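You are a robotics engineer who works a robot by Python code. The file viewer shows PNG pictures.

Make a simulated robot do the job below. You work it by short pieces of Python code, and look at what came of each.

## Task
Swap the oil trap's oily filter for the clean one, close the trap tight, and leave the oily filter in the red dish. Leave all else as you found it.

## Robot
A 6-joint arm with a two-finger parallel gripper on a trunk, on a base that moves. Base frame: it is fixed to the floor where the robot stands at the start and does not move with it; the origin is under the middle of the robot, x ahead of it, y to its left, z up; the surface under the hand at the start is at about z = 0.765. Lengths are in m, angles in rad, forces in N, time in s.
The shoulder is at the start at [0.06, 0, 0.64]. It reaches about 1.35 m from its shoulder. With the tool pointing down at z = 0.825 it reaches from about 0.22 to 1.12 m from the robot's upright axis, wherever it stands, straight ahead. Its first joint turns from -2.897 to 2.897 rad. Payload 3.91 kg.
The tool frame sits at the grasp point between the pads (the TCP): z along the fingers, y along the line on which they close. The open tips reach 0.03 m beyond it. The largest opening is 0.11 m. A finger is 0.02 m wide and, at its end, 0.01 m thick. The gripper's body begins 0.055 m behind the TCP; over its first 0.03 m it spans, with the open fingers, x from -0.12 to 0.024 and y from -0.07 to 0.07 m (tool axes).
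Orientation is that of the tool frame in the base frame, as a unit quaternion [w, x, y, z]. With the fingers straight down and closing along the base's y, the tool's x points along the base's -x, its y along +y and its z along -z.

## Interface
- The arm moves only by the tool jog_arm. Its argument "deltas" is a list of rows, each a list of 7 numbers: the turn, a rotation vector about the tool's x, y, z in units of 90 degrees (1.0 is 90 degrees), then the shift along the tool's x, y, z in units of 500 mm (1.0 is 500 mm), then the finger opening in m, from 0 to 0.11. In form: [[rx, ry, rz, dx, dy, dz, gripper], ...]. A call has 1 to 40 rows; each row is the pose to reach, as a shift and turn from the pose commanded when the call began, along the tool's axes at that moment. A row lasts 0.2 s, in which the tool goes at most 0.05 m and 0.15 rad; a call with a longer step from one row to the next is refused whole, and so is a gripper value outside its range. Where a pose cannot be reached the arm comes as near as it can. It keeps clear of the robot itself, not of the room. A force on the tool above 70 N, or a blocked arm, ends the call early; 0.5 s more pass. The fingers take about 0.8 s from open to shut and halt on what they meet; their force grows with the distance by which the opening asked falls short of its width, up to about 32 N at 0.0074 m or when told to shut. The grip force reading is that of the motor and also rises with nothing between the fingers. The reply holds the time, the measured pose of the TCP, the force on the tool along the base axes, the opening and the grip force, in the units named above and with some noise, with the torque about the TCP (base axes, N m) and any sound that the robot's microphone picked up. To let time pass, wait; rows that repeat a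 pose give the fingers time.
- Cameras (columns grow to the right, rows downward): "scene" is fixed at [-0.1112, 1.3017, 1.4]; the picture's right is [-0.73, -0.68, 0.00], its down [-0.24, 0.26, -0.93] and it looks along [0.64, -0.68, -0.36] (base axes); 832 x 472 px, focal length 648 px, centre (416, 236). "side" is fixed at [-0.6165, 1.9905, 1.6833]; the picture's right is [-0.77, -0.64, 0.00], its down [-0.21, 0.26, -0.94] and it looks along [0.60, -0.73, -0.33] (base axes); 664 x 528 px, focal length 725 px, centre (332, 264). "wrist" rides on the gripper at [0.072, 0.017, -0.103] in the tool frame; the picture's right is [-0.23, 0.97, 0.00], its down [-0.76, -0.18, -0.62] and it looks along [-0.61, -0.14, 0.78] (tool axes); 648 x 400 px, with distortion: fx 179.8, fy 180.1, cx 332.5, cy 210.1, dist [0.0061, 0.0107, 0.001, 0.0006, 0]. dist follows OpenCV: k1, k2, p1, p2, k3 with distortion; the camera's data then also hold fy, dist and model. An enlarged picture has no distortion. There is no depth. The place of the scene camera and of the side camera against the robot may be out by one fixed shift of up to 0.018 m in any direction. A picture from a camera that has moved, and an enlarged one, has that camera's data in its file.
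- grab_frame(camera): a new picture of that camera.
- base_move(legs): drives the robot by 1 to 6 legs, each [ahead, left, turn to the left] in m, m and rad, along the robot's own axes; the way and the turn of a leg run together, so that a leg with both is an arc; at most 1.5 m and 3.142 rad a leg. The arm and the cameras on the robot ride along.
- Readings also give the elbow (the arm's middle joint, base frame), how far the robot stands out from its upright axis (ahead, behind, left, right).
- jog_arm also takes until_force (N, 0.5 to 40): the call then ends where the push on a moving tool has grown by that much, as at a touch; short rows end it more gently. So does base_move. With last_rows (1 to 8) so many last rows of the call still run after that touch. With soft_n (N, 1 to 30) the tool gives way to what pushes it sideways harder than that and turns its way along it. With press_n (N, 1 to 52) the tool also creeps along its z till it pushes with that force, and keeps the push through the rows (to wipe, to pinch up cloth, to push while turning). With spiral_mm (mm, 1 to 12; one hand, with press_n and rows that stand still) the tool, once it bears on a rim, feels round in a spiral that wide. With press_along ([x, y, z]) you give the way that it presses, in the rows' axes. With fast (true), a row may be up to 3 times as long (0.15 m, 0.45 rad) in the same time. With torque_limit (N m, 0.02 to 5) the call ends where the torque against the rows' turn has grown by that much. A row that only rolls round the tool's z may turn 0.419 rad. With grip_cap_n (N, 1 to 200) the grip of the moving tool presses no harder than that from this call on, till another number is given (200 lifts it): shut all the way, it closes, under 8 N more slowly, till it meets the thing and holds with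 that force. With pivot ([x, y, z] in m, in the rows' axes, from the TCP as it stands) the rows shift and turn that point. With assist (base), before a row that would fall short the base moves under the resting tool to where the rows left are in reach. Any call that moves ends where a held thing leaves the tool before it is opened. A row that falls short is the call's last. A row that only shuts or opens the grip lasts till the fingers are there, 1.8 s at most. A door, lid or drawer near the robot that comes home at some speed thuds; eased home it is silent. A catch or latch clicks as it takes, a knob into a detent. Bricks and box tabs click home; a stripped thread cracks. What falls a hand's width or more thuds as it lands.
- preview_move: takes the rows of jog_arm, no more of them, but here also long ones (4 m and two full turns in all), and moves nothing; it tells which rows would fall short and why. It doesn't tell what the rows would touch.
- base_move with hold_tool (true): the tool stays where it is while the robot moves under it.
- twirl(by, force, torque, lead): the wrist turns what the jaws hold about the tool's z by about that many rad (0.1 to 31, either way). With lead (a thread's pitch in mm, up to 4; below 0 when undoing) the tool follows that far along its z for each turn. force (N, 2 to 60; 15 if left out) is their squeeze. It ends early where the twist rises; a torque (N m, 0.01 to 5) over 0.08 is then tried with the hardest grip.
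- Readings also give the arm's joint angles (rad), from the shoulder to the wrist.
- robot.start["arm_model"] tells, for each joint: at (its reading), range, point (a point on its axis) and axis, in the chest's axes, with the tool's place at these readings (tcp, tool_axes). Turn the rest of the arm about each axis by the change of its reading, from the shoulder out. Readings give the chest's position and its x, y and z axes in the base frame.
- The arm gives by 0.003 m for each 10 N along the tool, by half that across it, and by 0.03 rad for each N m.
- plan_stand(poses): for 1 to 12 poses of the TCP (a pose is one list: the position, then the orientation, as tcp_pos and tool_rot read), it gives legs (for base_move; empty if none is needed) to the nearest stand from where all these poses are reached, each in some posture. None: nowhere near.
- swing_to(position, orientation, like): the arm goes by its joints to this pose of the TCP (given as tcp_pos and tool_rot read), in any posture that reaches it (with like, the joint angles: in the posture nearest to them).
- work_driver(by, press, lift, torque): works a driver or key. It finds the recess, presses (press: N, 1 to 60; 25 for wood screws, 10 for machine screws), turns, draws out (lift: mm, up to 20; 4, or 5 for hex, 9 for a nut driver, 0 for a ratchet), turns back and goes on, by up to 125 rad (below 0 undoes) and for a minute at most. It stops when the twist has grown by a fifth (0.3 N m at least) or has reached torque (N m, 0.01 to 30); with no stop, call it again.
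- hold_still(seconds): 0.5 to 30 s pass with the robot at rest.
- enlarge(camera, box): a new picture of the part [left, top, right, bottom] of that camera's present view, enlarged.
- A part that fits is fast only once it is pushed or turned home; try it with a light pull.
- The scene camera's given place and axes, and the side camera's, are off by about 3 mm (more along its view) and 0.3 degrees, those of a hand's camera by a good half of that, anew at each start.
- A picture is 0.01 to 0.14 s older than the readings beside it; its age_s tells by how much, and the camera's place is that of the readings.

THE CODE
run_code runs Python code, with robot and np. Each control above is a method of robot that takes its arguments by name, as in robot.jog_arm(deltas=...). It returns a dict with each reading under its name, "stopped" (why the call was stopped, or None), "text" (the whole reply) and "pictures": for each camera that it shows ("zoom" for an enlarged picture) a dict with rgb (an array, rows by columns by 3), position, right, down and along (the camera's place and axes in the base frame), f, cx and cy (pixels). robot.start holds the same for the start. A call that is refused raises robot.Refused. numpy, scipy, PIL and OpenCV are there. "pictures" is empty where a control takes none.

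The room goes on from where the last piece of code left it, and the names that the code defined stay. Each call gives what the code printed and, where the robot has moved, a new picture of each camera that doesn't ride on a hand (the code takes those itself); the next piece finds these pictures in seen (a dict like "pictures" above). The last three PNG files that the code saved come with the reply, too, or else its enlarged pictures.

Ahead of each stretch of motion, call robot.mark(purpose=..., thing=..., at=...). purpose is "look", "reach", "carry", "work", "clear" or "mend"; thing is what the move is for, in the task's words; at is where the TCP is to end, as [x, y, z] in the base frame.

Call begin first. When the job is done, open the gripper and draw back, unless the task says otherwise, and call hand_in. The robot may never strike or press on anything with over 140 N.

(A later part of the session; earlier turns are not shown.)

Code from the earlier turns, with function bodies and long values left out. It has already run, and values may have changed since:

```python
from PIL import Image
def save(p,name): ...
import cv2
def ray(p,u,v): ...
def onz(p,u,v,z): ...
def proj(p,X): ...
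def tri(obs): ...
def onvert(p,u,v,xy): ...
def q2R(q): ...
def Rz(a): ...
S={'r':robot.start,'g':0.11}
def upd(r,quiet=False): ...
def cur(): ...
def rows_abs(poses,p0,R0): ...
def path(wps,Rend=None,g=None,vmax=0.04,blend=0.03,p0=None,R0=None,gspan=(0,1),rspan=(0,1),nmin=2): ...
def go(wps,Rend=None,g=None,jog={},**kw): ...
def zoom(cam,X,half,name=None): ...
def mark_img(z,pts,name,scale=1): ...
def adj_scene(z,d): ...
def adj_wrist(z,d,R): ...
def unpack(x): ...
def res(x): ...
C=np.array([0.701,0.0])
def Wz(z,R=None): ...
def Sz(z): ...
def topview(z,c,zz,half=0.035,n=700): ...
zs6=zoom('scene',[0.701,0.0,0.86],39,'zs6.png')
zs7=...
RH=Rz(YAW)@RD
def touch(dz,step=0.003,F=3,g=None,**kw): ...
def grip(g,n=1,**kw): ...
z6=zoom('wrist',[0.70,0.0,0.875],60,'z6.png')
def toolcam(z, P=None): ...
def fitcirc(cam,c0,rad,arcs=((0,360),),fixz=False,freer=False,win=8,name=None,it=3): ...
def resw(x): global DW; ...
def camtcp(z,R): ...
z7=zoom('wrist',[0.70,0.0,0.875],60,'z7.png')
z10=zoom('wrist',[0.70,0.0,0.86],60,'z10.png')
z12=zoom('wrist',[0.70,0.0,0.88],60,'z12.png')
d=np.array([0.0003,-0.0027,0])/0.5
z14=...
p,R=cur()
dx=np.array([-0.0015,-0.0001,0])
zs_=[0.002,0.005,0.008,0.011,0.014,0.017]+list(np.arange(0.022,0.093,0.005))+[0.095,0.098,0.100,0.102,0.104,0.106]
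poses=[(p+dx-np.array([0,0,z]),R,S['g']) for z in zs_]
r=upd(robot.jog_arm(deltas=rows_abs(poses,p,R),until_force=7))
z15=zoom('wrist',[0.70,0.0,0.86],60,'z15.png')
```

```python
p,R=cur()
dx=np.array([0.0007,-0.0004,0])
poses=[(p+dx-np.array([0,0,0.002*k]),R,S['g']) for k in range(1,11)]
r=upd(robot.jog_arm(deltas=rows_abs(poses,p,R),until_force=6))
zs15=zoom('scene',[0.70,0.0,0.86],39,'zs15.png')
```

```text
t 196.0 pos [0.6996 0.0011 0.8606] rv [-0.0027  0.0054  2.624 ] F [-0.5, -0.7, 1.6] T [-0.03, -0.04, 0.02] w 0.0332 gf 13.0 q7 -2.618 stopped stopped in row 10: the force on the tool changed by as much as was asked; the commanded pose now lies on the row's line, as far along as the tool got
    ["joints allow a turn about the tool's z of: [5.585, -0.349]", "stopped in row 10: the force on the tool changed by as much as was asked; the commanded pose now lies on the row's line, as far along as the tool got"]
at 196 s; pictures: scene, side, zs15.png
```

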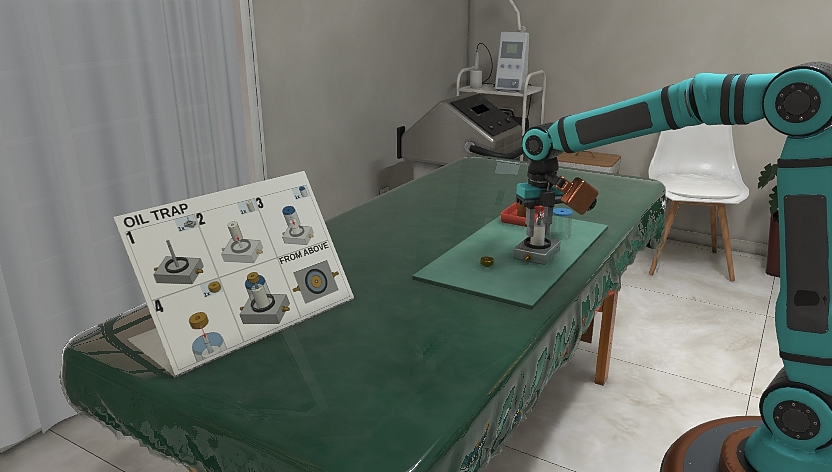

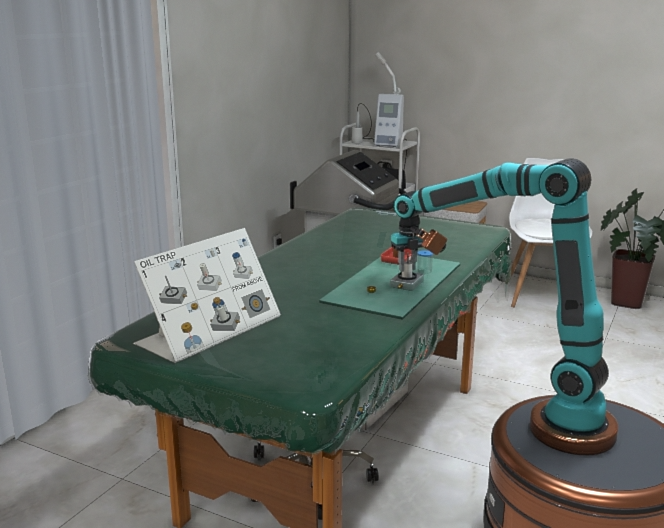

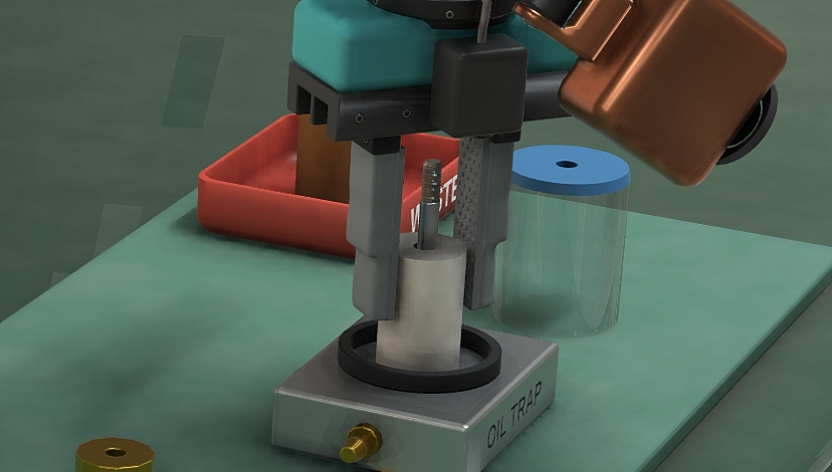

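```python
robot.mark(purpose='clear',thing='clean filter',at=[0.70,0.0,0.93])
grip(0.052)
robot.mark(purpose='reach',thing='bowl of the oil trap',at=[0.725,-0.151,0.851])
p,R=cur()
go([[p[0],p[1],0.965],[0.725,-0.1505,0.955],[0.725,-0.1505,0.851]],RH,0.076,vmax=0.035,blend=[0.03,0.04],gspan=(0.15,0.55))
z16=zoom('wrist',[0.725,-0.15,0.845],60,'z16.png')
tc=toolcam(z16); cb=fitcirc(tc,[0,0,0.004],0.0275,arcs=((90,270),),win=20,name='fit.png'); print(cb)
```

```text
t 196.6 pos [0.6996 0.001  0.8589] rv [-0.0027  0.0054  2.624 ] F [-1.1, -0.5, 0.8] T [-0.03, 0.02, 0.01] w 0.0522 gf 0.0 q7 -2.62 stopped None
    ['mean force: [-0.3, -0.54, 0.61]', "joints allow a turn about the tool's z of: [5.585, -0.349]"]
t 200.6 pos [ 0.7254 -0.1496  0.8525] rv [0.0027 0.0027 2.6196] F [-0.9, 0.9, -1.1] T [-0.01, -0.02, -0.01] w 0.0766 gf 0.0 q7 -2.841 stopped None
    ["joints allow a turn about the tool's z of: [5.76, -0.175]"]
(array([-0.0003,  0.0008,  0.0059]), 0.0275, 0.045581708175406604)
at 201 s; pictures: scene, side, z16.png, fit.png
```

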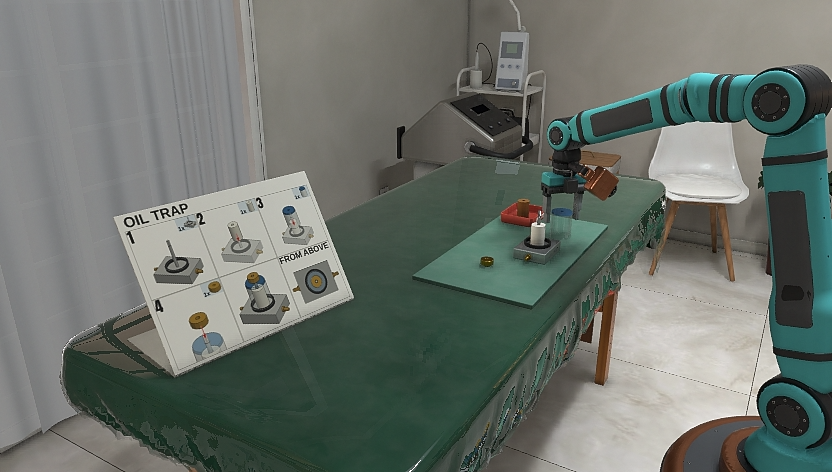

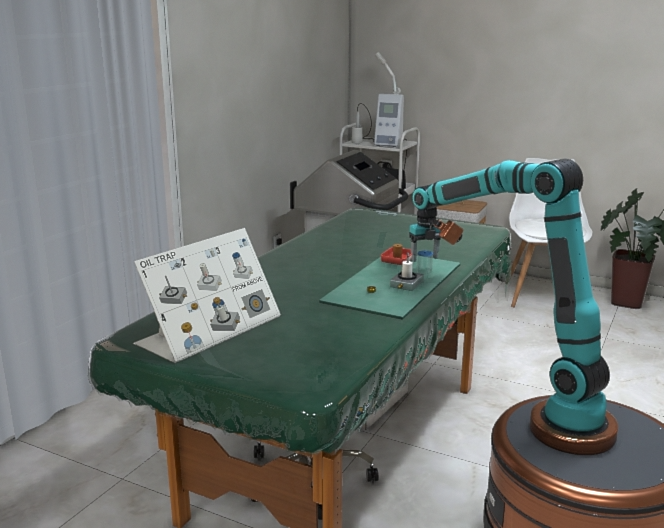

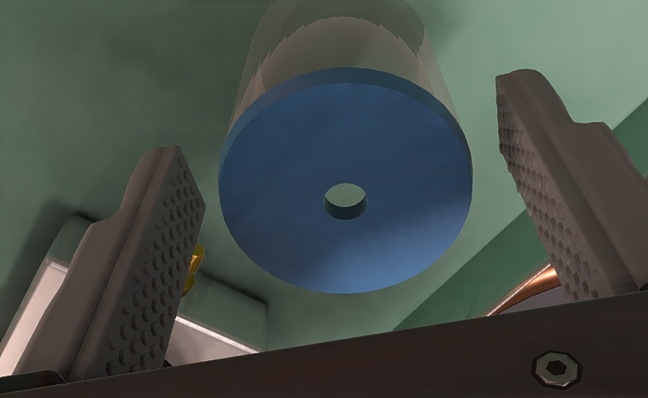

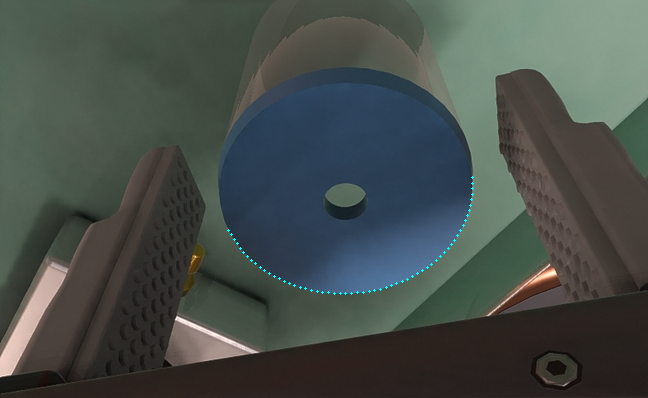

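```python
d=np.array([-0.0003,0.0008,0])/0.5
r=upd(robot.jog_arm(deltas=[[0,0,0,*d,0.064],[0,0,0,*d,0.0505],[0,0,0,*d,0.0505]])); S['g']=0.0505
if 0.053<r['gripper_width']<0.058:
    robot.mark(purpose='carry',thing='bowl of the oil trap',at=[0.699,0.001,0.881])
    p,R=cur()
    go([[p[0],p[1],1.015],[0.6995,0.001,1.015],[0.6995,0.001,0.913]],RH,vmax=0.026,blend=[0.04,0.025])
    z17=zoom('wrist',[0.70,0.0,0.885],60,'z17.png')
    zs17=zoom('scene',[0.70,0.0,0.86],39,'zs17.png')
```

```text
t 201.8 pos [ 0.7256 -0.1499  0.8528] rv [0.0054 0.     2.6196] F [-0.9, -0.7, 0.7] T [-0.03, -0.01, -0.03] w 0.0553 gf 19.0 q7 -2.843 stopped None
    ['mean force: [-0.3, 0.5, 1.04]', "joints allow a turn about the tool's z of: [5.76, -0.175]"]
t 206.2 pos [0.6984 0.0002 0.9123] rv [ 0.     -0.0027  2.6196] F [-0.1, -0.4, -1.7] T [0.0, -0.04, 0.0] w 0.0553 gf 19.0 q7 -2.616 stopped None
    ["joints allow a turn about the tool's z of: [5.585, -0.349]"]
at 206 s; pictures: scene, side, z17.png, zs17.png
```

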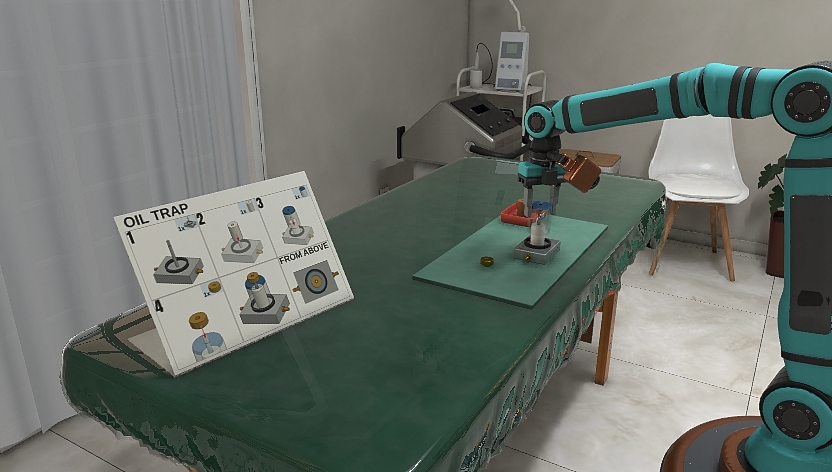

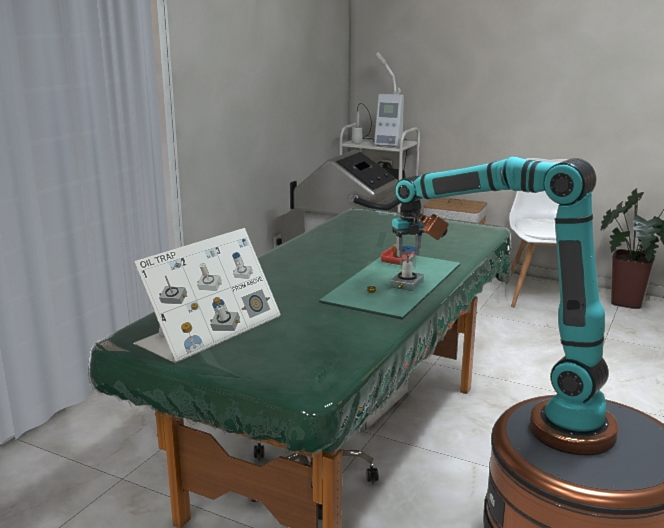

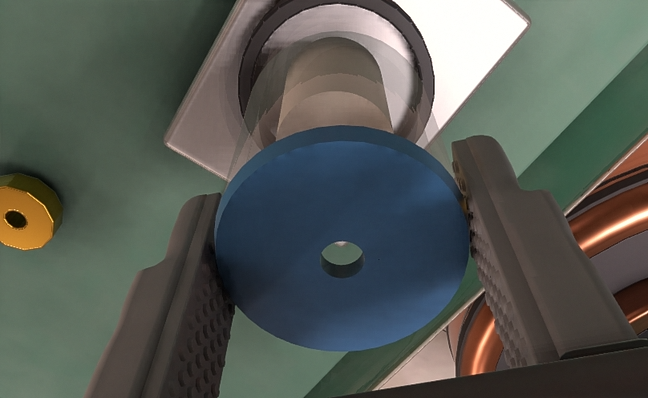

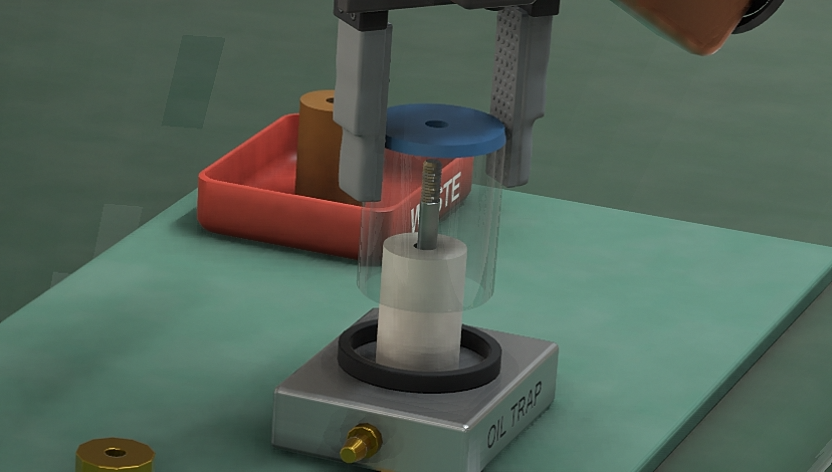

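```python
def basefit(z,cs,diag=0.1337):
    tc=toolcam(z); a,b=[onz(tc,*c,0.1) for c in cs]; o=tc['position']; s=diag/np.linalg.norm(a-b)
    return o+((a+b)/2-o)*s
tc=toolcam(z17); print(fitcirc(tc,[0,0,0.006],0.0275,arcs=((115,245),),win=10))
print('hole',onz(tc,342.5,258.5,0.0059))
print('base',basefit(z17,[(165,143),(530,22)]))
print('ref z10',basefit(z10,[(125,149),(581,11)]), 'z15',basefit(z15,[(139,160),(570,29)]),'z7',basefit(z7,[(138,140),(559,8)]))
print('stud edge',[onz(tc,342,245,z) for z in(0.018,0.02)])
print(onvert(Sz(zs17),436,124,C),onvert(Sz(zs17),432.5,162,C))
```

```text
(array([-0.0003, -0.0003,  0.0055]), 0.0275, 0.0117141736252456)
hole [-0.0002 -0.0002  0.0059]
base [0.0024 0.     0.1077]
ref z10 [0.0014 0.0001 0.0547] z15 [0.0024 0.0001 0.068 ] z7 [0.0025 0.0005 0.0731]
stud edge [array([-0.0046, -0.001 ,  0.018 ]), array([-0.0059, -0.0013,  0.02  ])]
(array([ 0.7007, -0.0002,  0.9102]), np.float64(1.618306817477055)) (array([0.701 , 0.    , 0.8939]), np.float64(1.6233675249864827))
at 206 s; pictures: none, as the robot has not moved
```

```python
p,R=cur()
zs_=list(np.arange(0.003,0.0301,0.003))+[0.032,0.034,0.036,0.038,0.040]
poses=[(p-np.array([0,0,z]),R,S['g']) for z in zs_]
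r=upd(robot.jog_arm(deltas=rows_abs(poses,p,R),until_force=7))
z18=zoom('wrist',[0.70,0.0,0.875],60,'z18.png')
zs18=zoom('scene',[0.701,0.0,0.86],39,'zs18.png')
```

```text
t 208.0 pos [0.6972 0.0002 0.9024] rv [ 0.     -0.0027  2.6196] F [-0.5, -0.6, -0.2] T [0.0, 0.01, 0.01] w 0.0553 gf 19.4 q7 -2.616 stopped stopped in row 7: the force on the tool changed by as much as was asked; the commanded pose now lies on the row's line, as far along as the tool got
    ["joints allow a turn about the tool's z of: [5.585, -0.349]", "stopped in row 7: the force on the tool changed by as much as was asked; the commanded pose now lies on the row's line, as far along as the tool got"]
at 208 s; pictures: scene, side, z18.png, zs18.png
```

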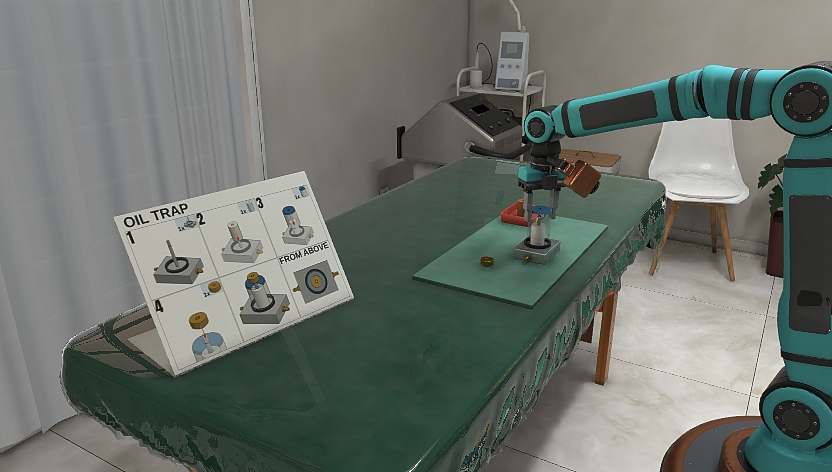

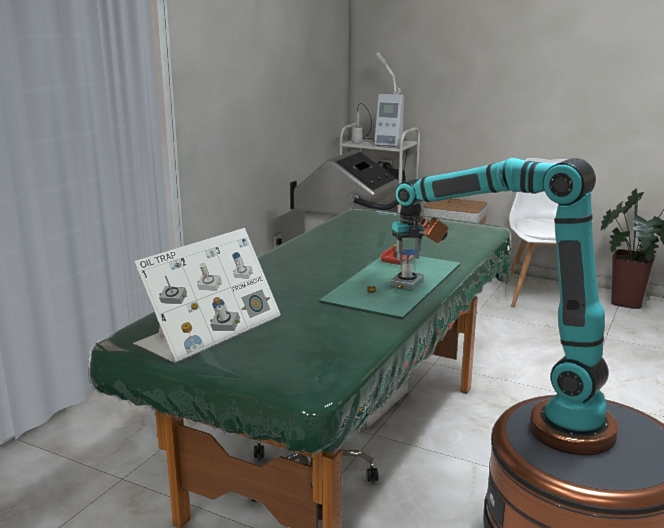

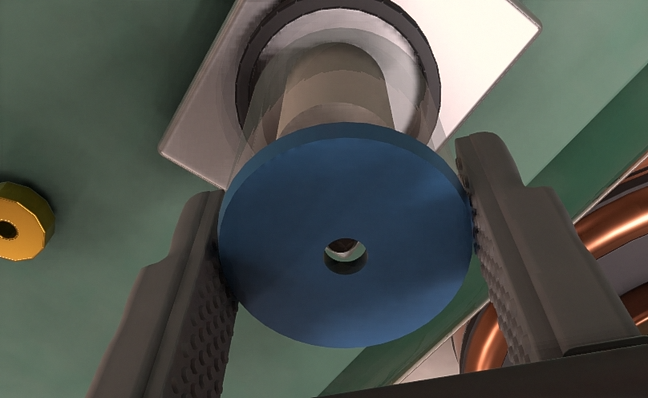

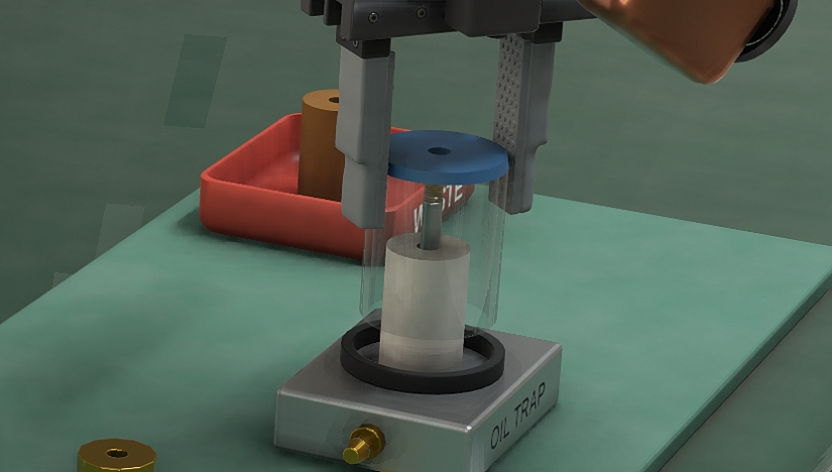

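```python
p,R=cur()
zh=zoom('wrist',p+R@np.array([0,0,0.008]),16,'zh.png')
tc=toolcam(zh)
print(fitcirc(toolcam(z18),[0,0,0.006],0.0275,arcs=((115,245),),win=10))
print('base',basefit(z18,[(158,151),(542,30)]))
def circ(c,r,n=60): 
    t=np.linspace(0,2*np.pi,n,endpoint=False); return np.array(c)+r*np.stack([np.cos(t),np.sin(t),0*t],1)
def tooltop(z,zz,half=0.01,n=600):
    g=np.linspace(-half,half,n); Y,Xg=np.meshgrid(g,-g)
    uv=proj(toolcam(z),np.stack([Xg.ravel(),Y.ravel(),np.full(n*n,zz)],1)).reshape(n,n,2).astype(np.float32)
    im=cv2.remap(z['rgb'],uv[...,0],uv[...,1],cv2.INTER_CUBIC); im=(255*(im/255.)**0.6).astype(np.uint8)
    for k in range(0,n+1,n//10): im[min(k,n-1),::6]=(0,255,255); im[::6,min(k,n-1)]=(0,255,255)
    return im
Image.fromarray(np.hstack([tooltop(zh,0.0055),tooltop(zh,0.0105)])).save('top.png')
```

```text
(array([-0.0003, -0.0003,  0.0055]), 0.0275, 0.05833739490513669)
base [ 0.0029 -0.0005  0.0956]
at 208 s; pictures: zh.png, top.png
```

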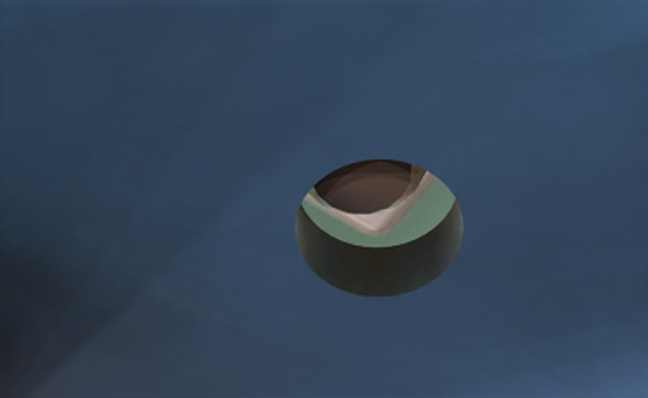

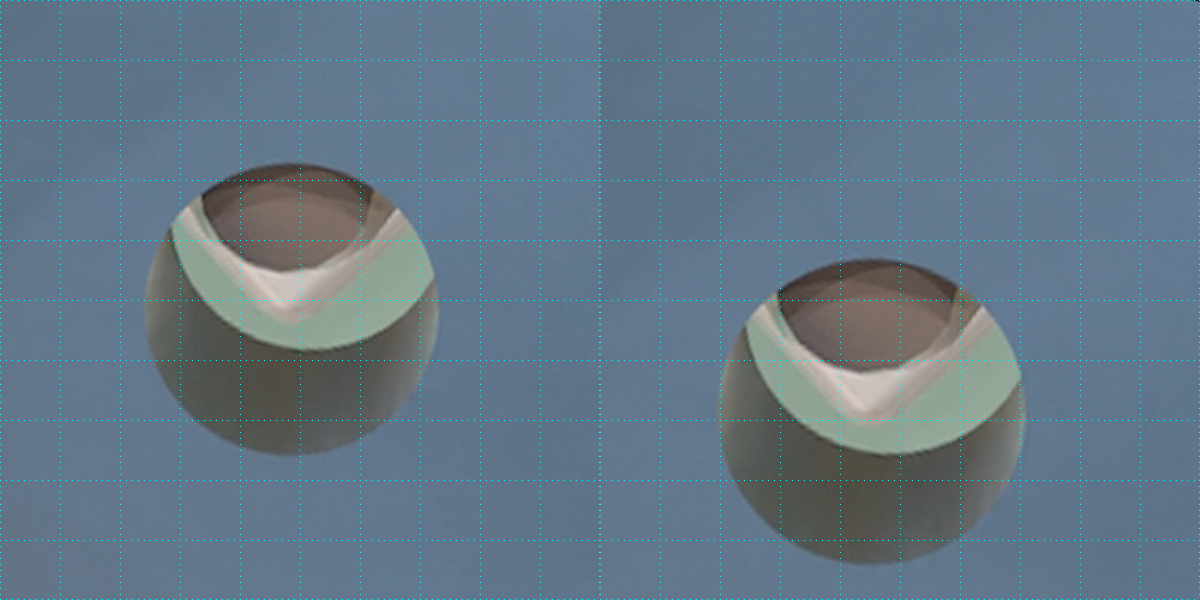

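```python
p,R=cur()
dx=R@np.array([0.0009,-0.0009,0])
zs_=[0.0,0.001,0.003,0.005]+list(np.arange(0.008,0.0181,0.003))+[0.019,0.021,0.023,0.025,0.027,0.029]
poses=[(p+dx-np.array([0,0,z]),R,S['g']) for z in zs_]
r=upd(robot.jog_arm(deltas=rows_abs(poses,p,R),until_force=8))
z18=zoom('wrist',[0.70,0.0,0.875],60,'z18.png')
zs18=zoom('scene',[0.701,0.0,0.86],39,'zs18.png')
```

```text
t 210.8 pos [0.6988 0.002  0.884 ] rv [ 0.     -0.0027  2.6196] F [-1.6, 0.2, 2.3] T [-0.02, 0.01, 0.01] w 0.0553 gf 19.2 q7 -2.615 stopped stopped in row 11: the force on the tool changed by as much as was asked; the commanded pose now lies on the row's line, as far along as the tool got
    ["joints allow a turn about the tool's z of: [5.585, -0.349]", "stopped in row 11: the force on the tool changed by as much as was asked; the commanded pose now lies on the row's line, as far along as the tool got"]
at 211 s; pictures: scene, side, z18.png, zs18.png
```

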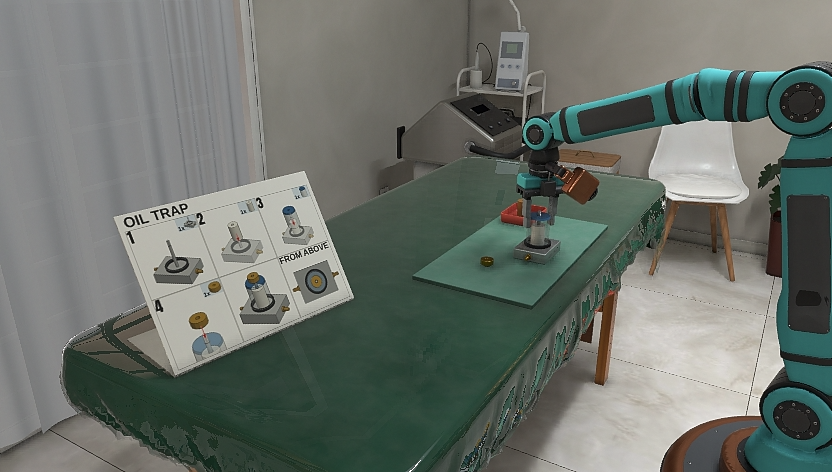

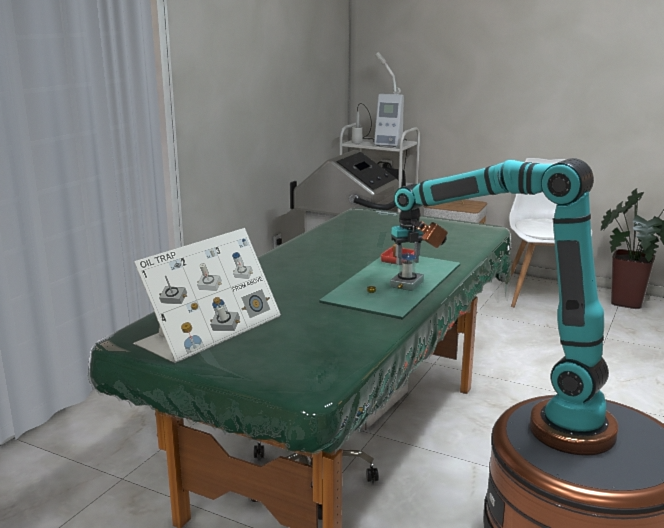

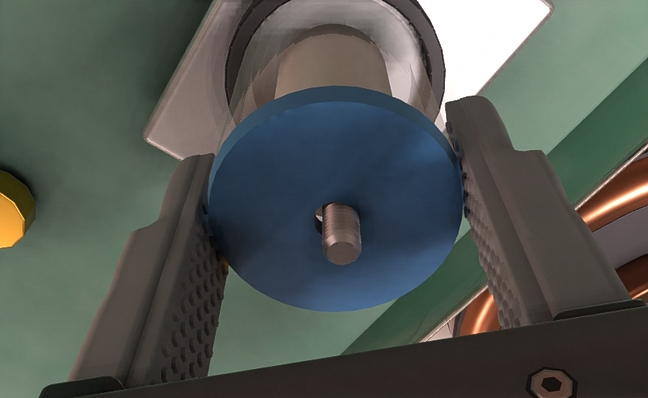

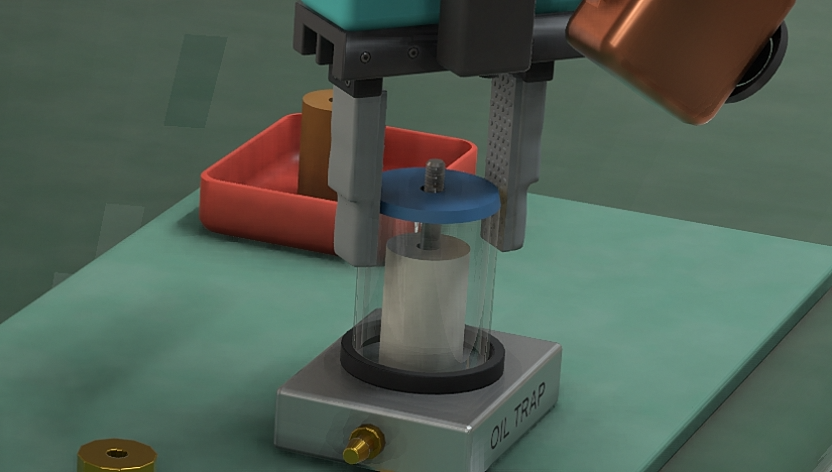

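```python
tc=toolcam(z18)
print(fitcirc(tc,[0,0,0.006],0.0275,arcs=((115,245),),win=10))
print('base',basefit(z18,[(143,138),(554,9)]))
print('stud top',[onz(tc,341.5,253,z) for z in(-0.006,-0.007)])
print('z7 stud top',[onz(toolcam(z7),343,265,z) for z in(-0.012,-0.013)])
za=zoom('scene',[0.701,0,0.825],39)
Image.fromarray(np.hstack([cv2.resize(z['rgb'][150:420,320:530],None,fx=3,fy=3,interpolation=cv2.INTER_CUBIC) for z in(zs7 if False else zs6,zs18)])).save('crop.png')
p,R=cur()
zr=zoom('wrist',p+R@np.array([0.005,0,0.07]),42,'zr.png')
```

```text
(array([ 0.    , -0.0003,  0.0052]), 0.0275, 0.02387161605763022)
base [0.0022 0.0013 0.079 ]
stud top [array([-0.0006,  0.0007, -0.006 ]), array([ 0.0001,  0.0008, -0.007 ])]
z7 stud top [array([-0.0006,  0.0005, -0.012 ]), array([ 0.0003,  0.0007, -0.013 ])]
at 211 s; pictures: crop.png, zr.png
```

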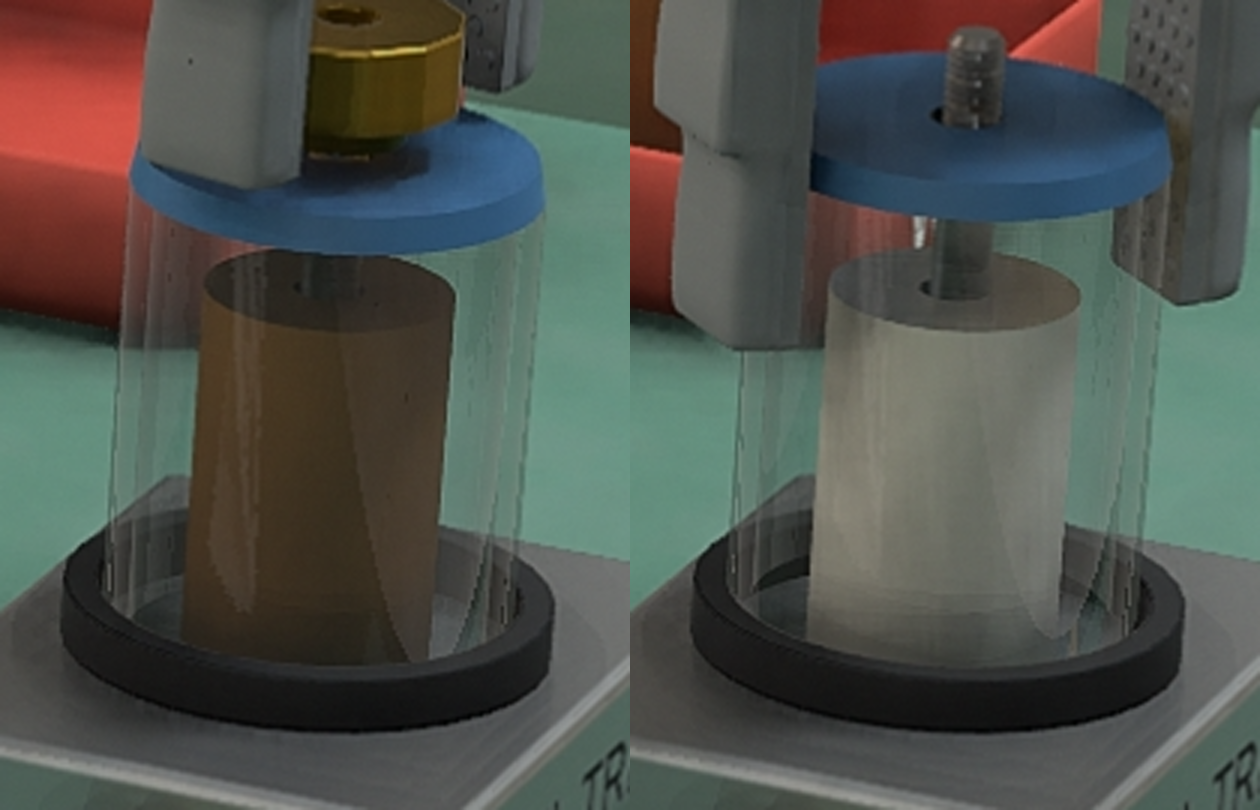

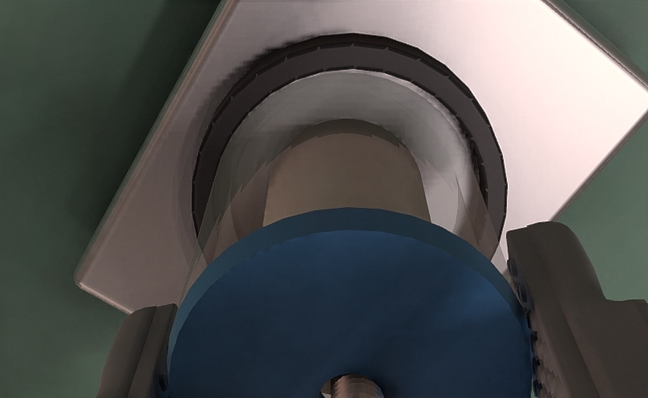

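```python
p,R=cur()
dx=R@np.array([-0.0001,0.0013,0])
zs_=[-0.0003,0.0,0.0015,0.003,0.0045,0.006,0.0075,0.009,0.0105,0.012]
poses=[(p+dx-np.array([0,0,z]),R,S['g']) for z in zs_]
r=upd(robot.jog_arm(deltas=rows_abs(poses,p,R),until_force=8))
z19=zoom('wrist',[0.70,0.0,0.875],60,'z19.png')
zs19=zoom('scene',[0.701,0.0,0.86],39,'zs19.png')
Image.fromarray(np.hstack([cv2.resize(z['rgb'][150:420,320:530],None,fx=3,fy=3,interpolation=cv2.INTER_CUBIC) for z in(zs6,zs19)])).save('crop.png')
```

```text
t 213.1 pos [ 0.6986 -0.0007  0.8806] rv [0.     0.     2.6177] F [1.2, 2.2, 2.2] T [0.03, 0.07, -0.01] w 0.0553 gf 18.8 q7 -2.62 stopped stopped in row 9: the force on the tool changed by as much as was asked; the commanded pose now lies on the row's line, as far along as the tool got
    ["joints allow a turn about the tool's z of: [5.585, -0.349]", "stopped in row 9: the force on the tool changed by as much as was asked; the commanded pose now lies on the row's line, as far along as the tool got"]
at 213 s; pictures: scene, side, z19.png, zs19.png, crop.png
```

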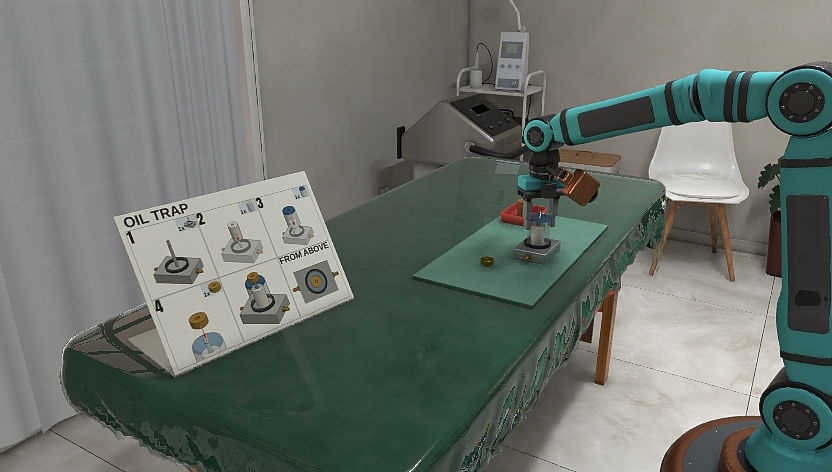

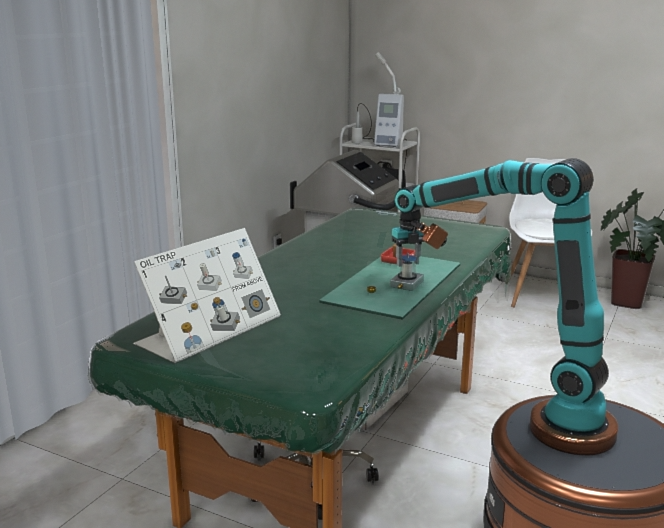

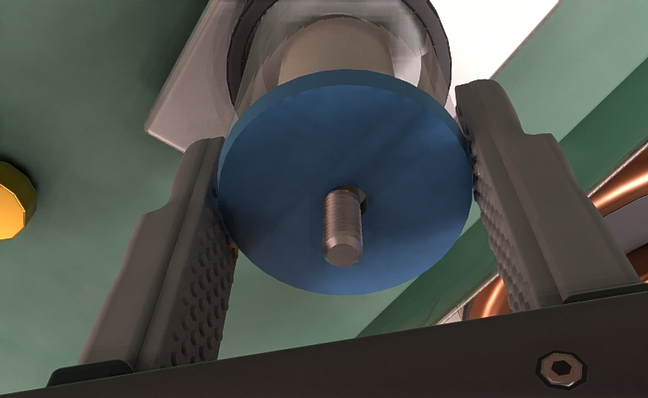

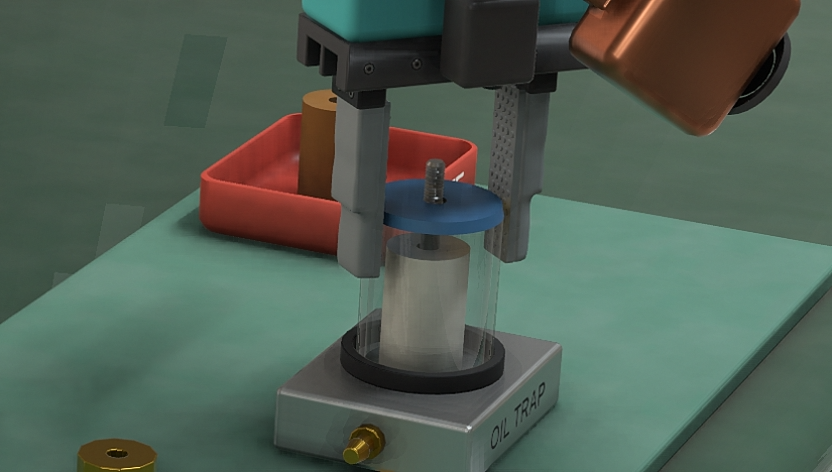

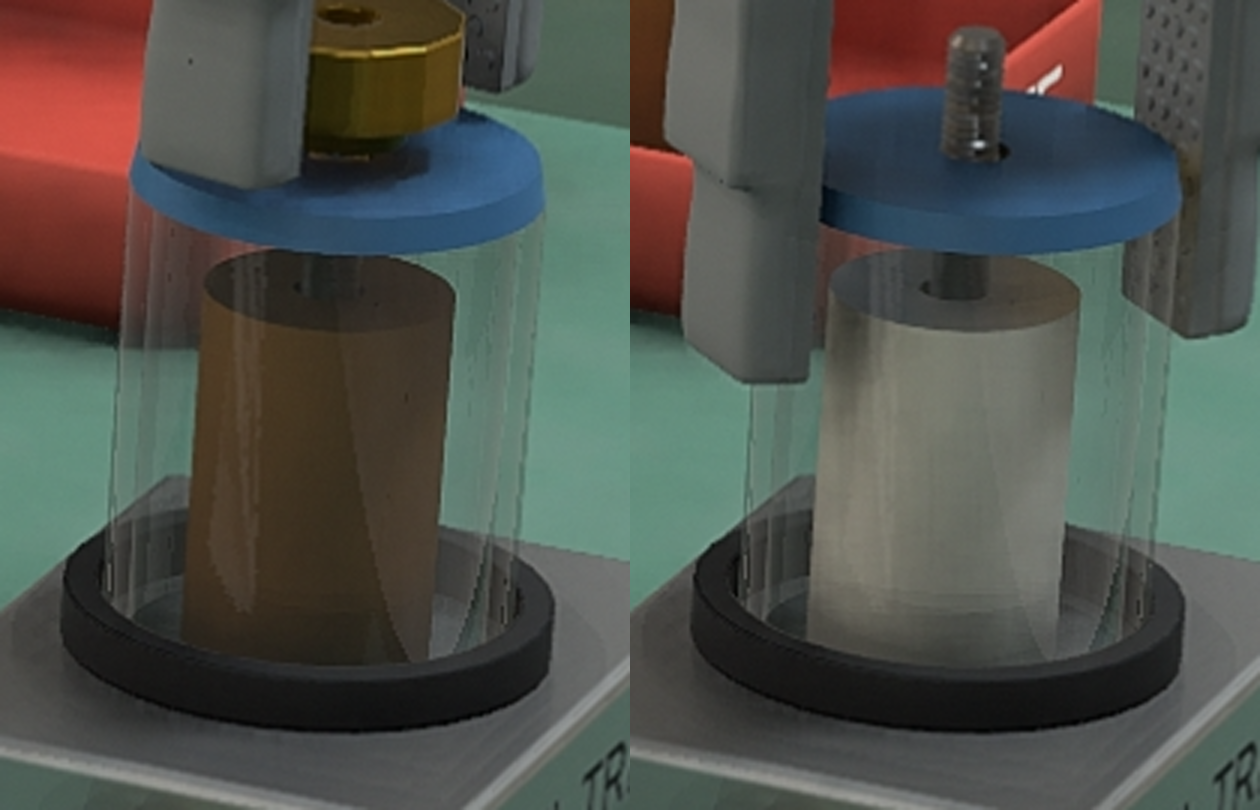

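```python
robot.mark(purpose='clear',thing='bowl of the oil trap',at=[0.70,0.0,0.93])
d=[0,-0.0006/0.5,0]
r=upd(robot.jog_arm(deltas=[[0,0,0,*d,0.0505],[0,0,0,*d,0.072]])); S['g']=0.072
robot.mark(purpose='reach',thing='nut of the oil trap',at=[0.7497,0.141,0.811])
p,R=cur()
go([[p[0],p[1],0.965],[0.7497,0.141,0.95],[0.7497,0.141,0.812]],RH,0.05,vmax=0.032,blend=[0.03,0.04],gspan=(0.3,0.6))
z20=zoom('wrist',[0.75,0.141,0.795],45,'z20.png')
zs20=zoom('scene',[0.725,0.07,0.82],45,'zs20.png')
Image.fromarray(tooltop(z20,0.0162,half=0.02,n=800)).save('top.png')
```

```text
t 213.8 pos [ 0.6981 -0.0009  0.8802] rv [0.0027 0.     2.6177] F [0.6, 0.9, -0.1] T [0.0, 0.02, -0.01] w 0.0721 gf 0.1 q7 -2.62 stopped None
    ["joints allow a turn about the tool's z of: [5.585, -0.349]"]
t 217.5 pos [0.7513 0.1445 0.8109] rv [-0.0054 -0.0054  2.6157] F [-0.6, -0.7, -0.2] T [0.0, -0.02, 0.01] w 0.0508 gf 0.1 q7 -2.414 stopped None
    ["joints allow a turn about the tool's z of: [5.411, -0.524]"]
at 218 s; pictures: scene, side, z20.png, zs20.png, top.png
```

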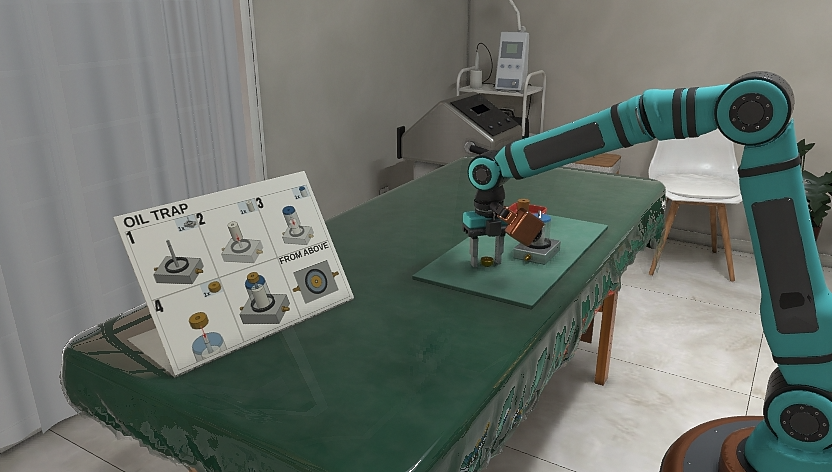

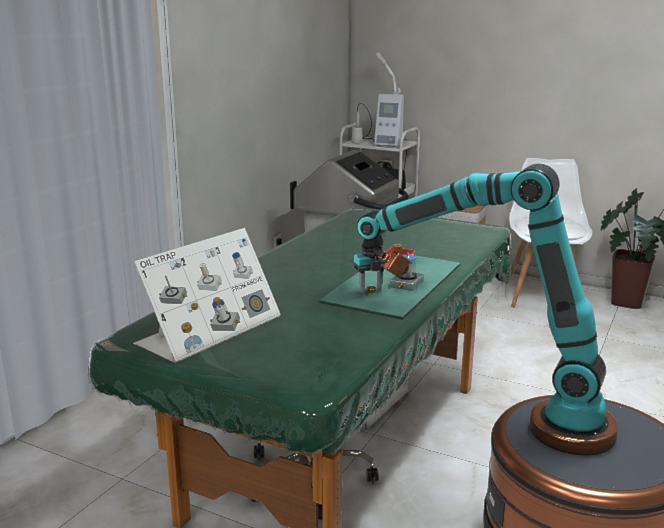

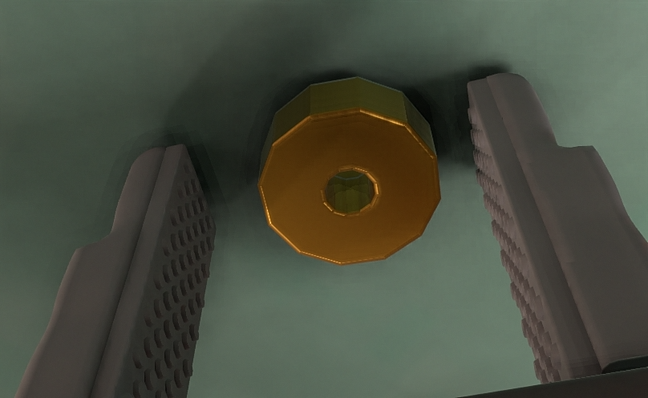

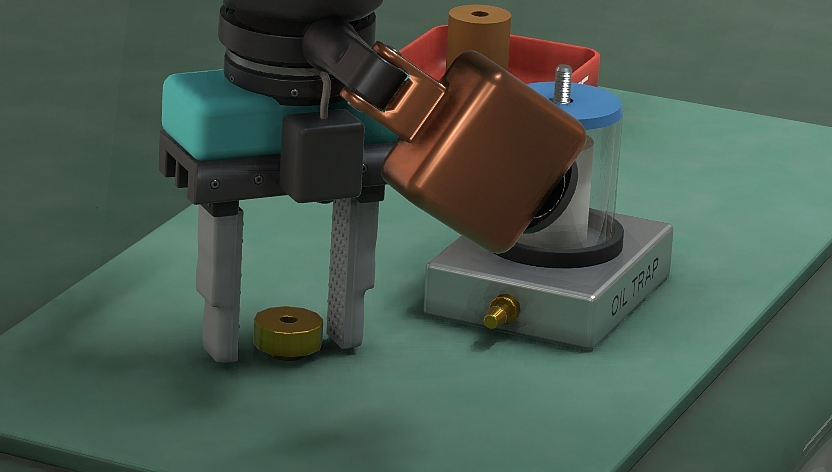

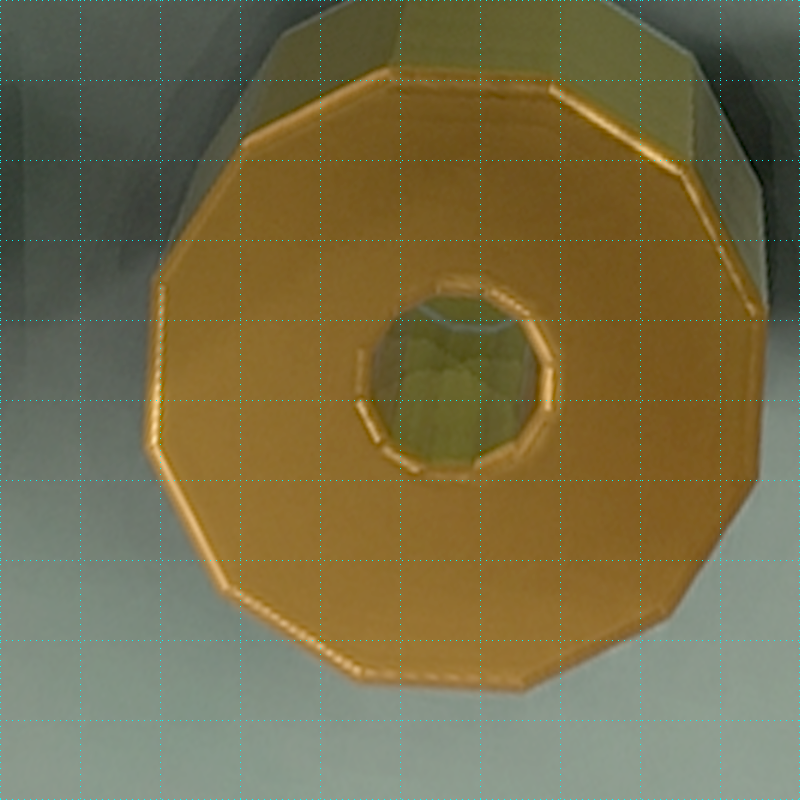

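```python
d=np.array([0.0007,0.0026,0])/0.5
r=upd(robot.jog_arm(deltas=[[0,0,0,*(d*0.6),0.045],[0,0,0,*d,0.039],[0,0,0,*d,0.0255],[0,0,0,*d,0.0255]])); S['g']=0.0255
if 0.029<r['gripper_width']<0.034:
    robot.mark(purpose='carry',thing='nut of the oil trap',at=[0.699,0.001,0.916])
    p,R=cur()
    go([[p[0],p[1],0.965],[0.699,0.001,0.965],[0.699,0.001,0.934]],RH,vmax=0.028,blend=[0.04,0.02])
    p,R=cur()
    z21=zoom('wrist',p+R@np.array([0,0,0.035]),55,'z21.png')
    zs21=zoom('scene',[0.701,0.0,0.89],39,'zs21.png')
```

```text
t 218.9 pos [0.7493 0.1405 0.8122] rv [-0.0108  0.      2.6157] F [-0.5, 0.8, 0.3] T [0.01, 0.02, 0.01] w 0.031 gf 18.8 q7 -2.414 stopped None
    ['mean force: [-0.23, 0.37, -0.46]', "joints allow a turn about the tool's z of: [5.411, -0.524]"]
t 222.2 pos [ 0.7009 -0.0021  0.9332] rv [0.0054 0.     2.6259] F [-0.6, 0.6, -1.6] T [0.03, -0.01, -0.01] w 0.031 gf 18.9 q7 -2.63 stopped None
    ["joints allow a turn about the tool's z of: [5.585, -0.349]"]
at 222 s; pictures: scene, side, z21.png, zs21.png
```

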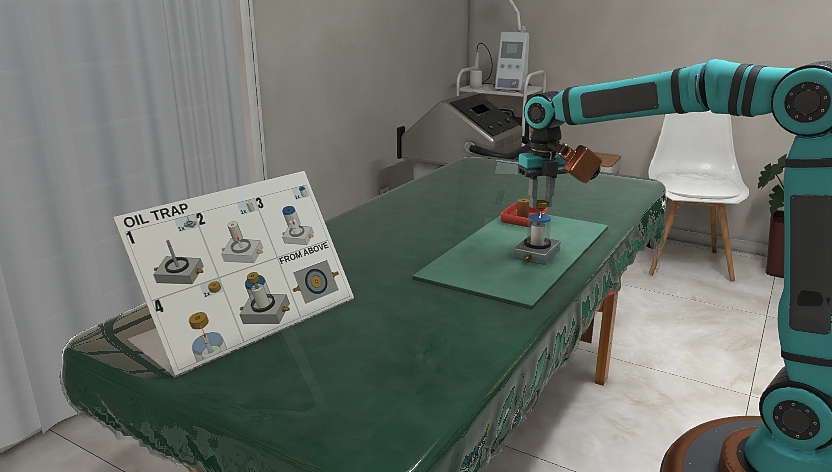

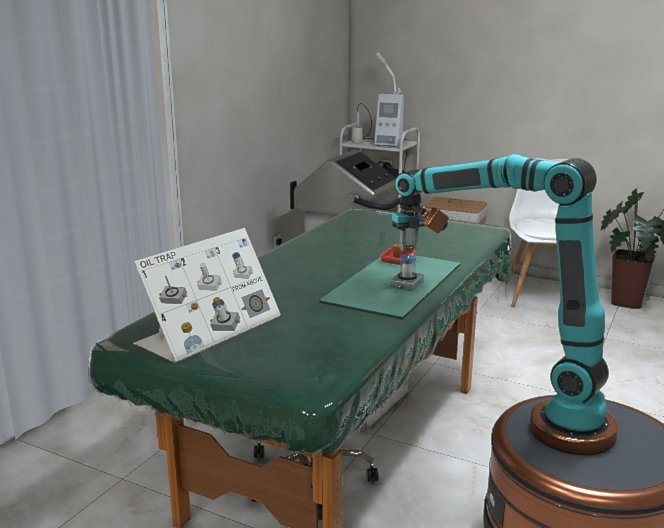

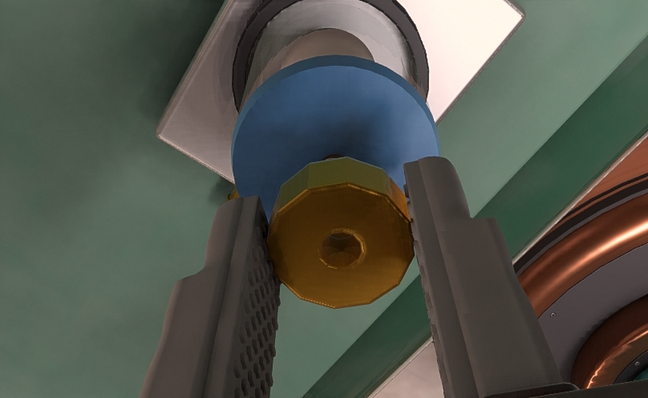

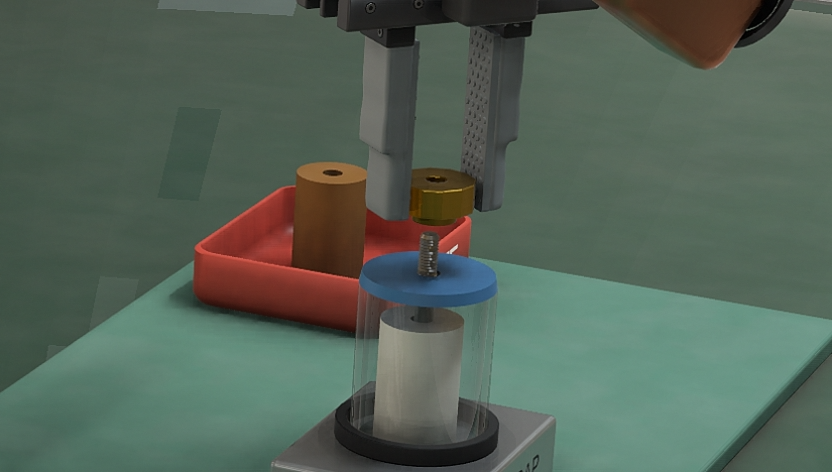

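```python
tc=toolcam(z21)
lid=fitcirc(tc,[-0.001,-0.002,0.058],0.0275,arcs=((50,85),(255,310)),win=8,name='fit.png'); print('lid',lid)
print('base',basefit(z21,[(156,134),(525,14)]))
for zz in (0.0165,0.018): print('nut',onz(tc,341.5,248.5,zz))
print('z19 lid',fitcirc(toolcam(z19),[0,0,0.005],0.0275,arcs=((115,245),),win=8)[0],'stud',onz(toolcam(z19),343.5,255.5,0.005-0.0175))
print('z6 lid -0.0045 -0.0012 0.0051; stud',[onz(toolcam(z6),343,261.5,0.0051-h) for h in(0.0165,0.0175)])
p,R=cur()
zn=zoom('wrist',p+R@np.array([0,0,0.03]),36,'zn.png')
Image.fromarray(tooltop(zn,0.0175,half=0.02,n=800)).save('top.png')
print(onvert(Sz(zs21),436,179,C),onvert(Sz(zs21),429,235.5,C))
Image.fromarray(cv2.resize(zs21['rgb'][150:320,340:520],None,fx=5,fy=5,interpolation=cv2.INTER_CUBIC)).save('crop.png')
```

```text
lid (array([-0.0024, -0.0012,  0.0599]), 0.0275, 0.06158802447595382)
base [ 0.0004 -0.0015  0.1275]
nut [0.0001 0.0003 0.0165]
nut [-0.0009  0.0001  0.018 ]
z19 lid [ 0.0003 -0.0003  0.0049] stud [ 0.0001 -0.0009 -0.0125]
z6 lid -0.0045 -0.0012 0.0051; stud [array([-0.005 , -0.0014, -0.0114]), array([-0.0041, -0.0013, -0.0124])]
(array([ 0.7002, -0.0005,  0.9175]), np.float64(1.6160754551074525)) (array([0.7012, 0.0001, 0.8934]), np.float64(1.6235289040655985))
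at 222 s; pictures: zn.png, top.png, crop.png
```

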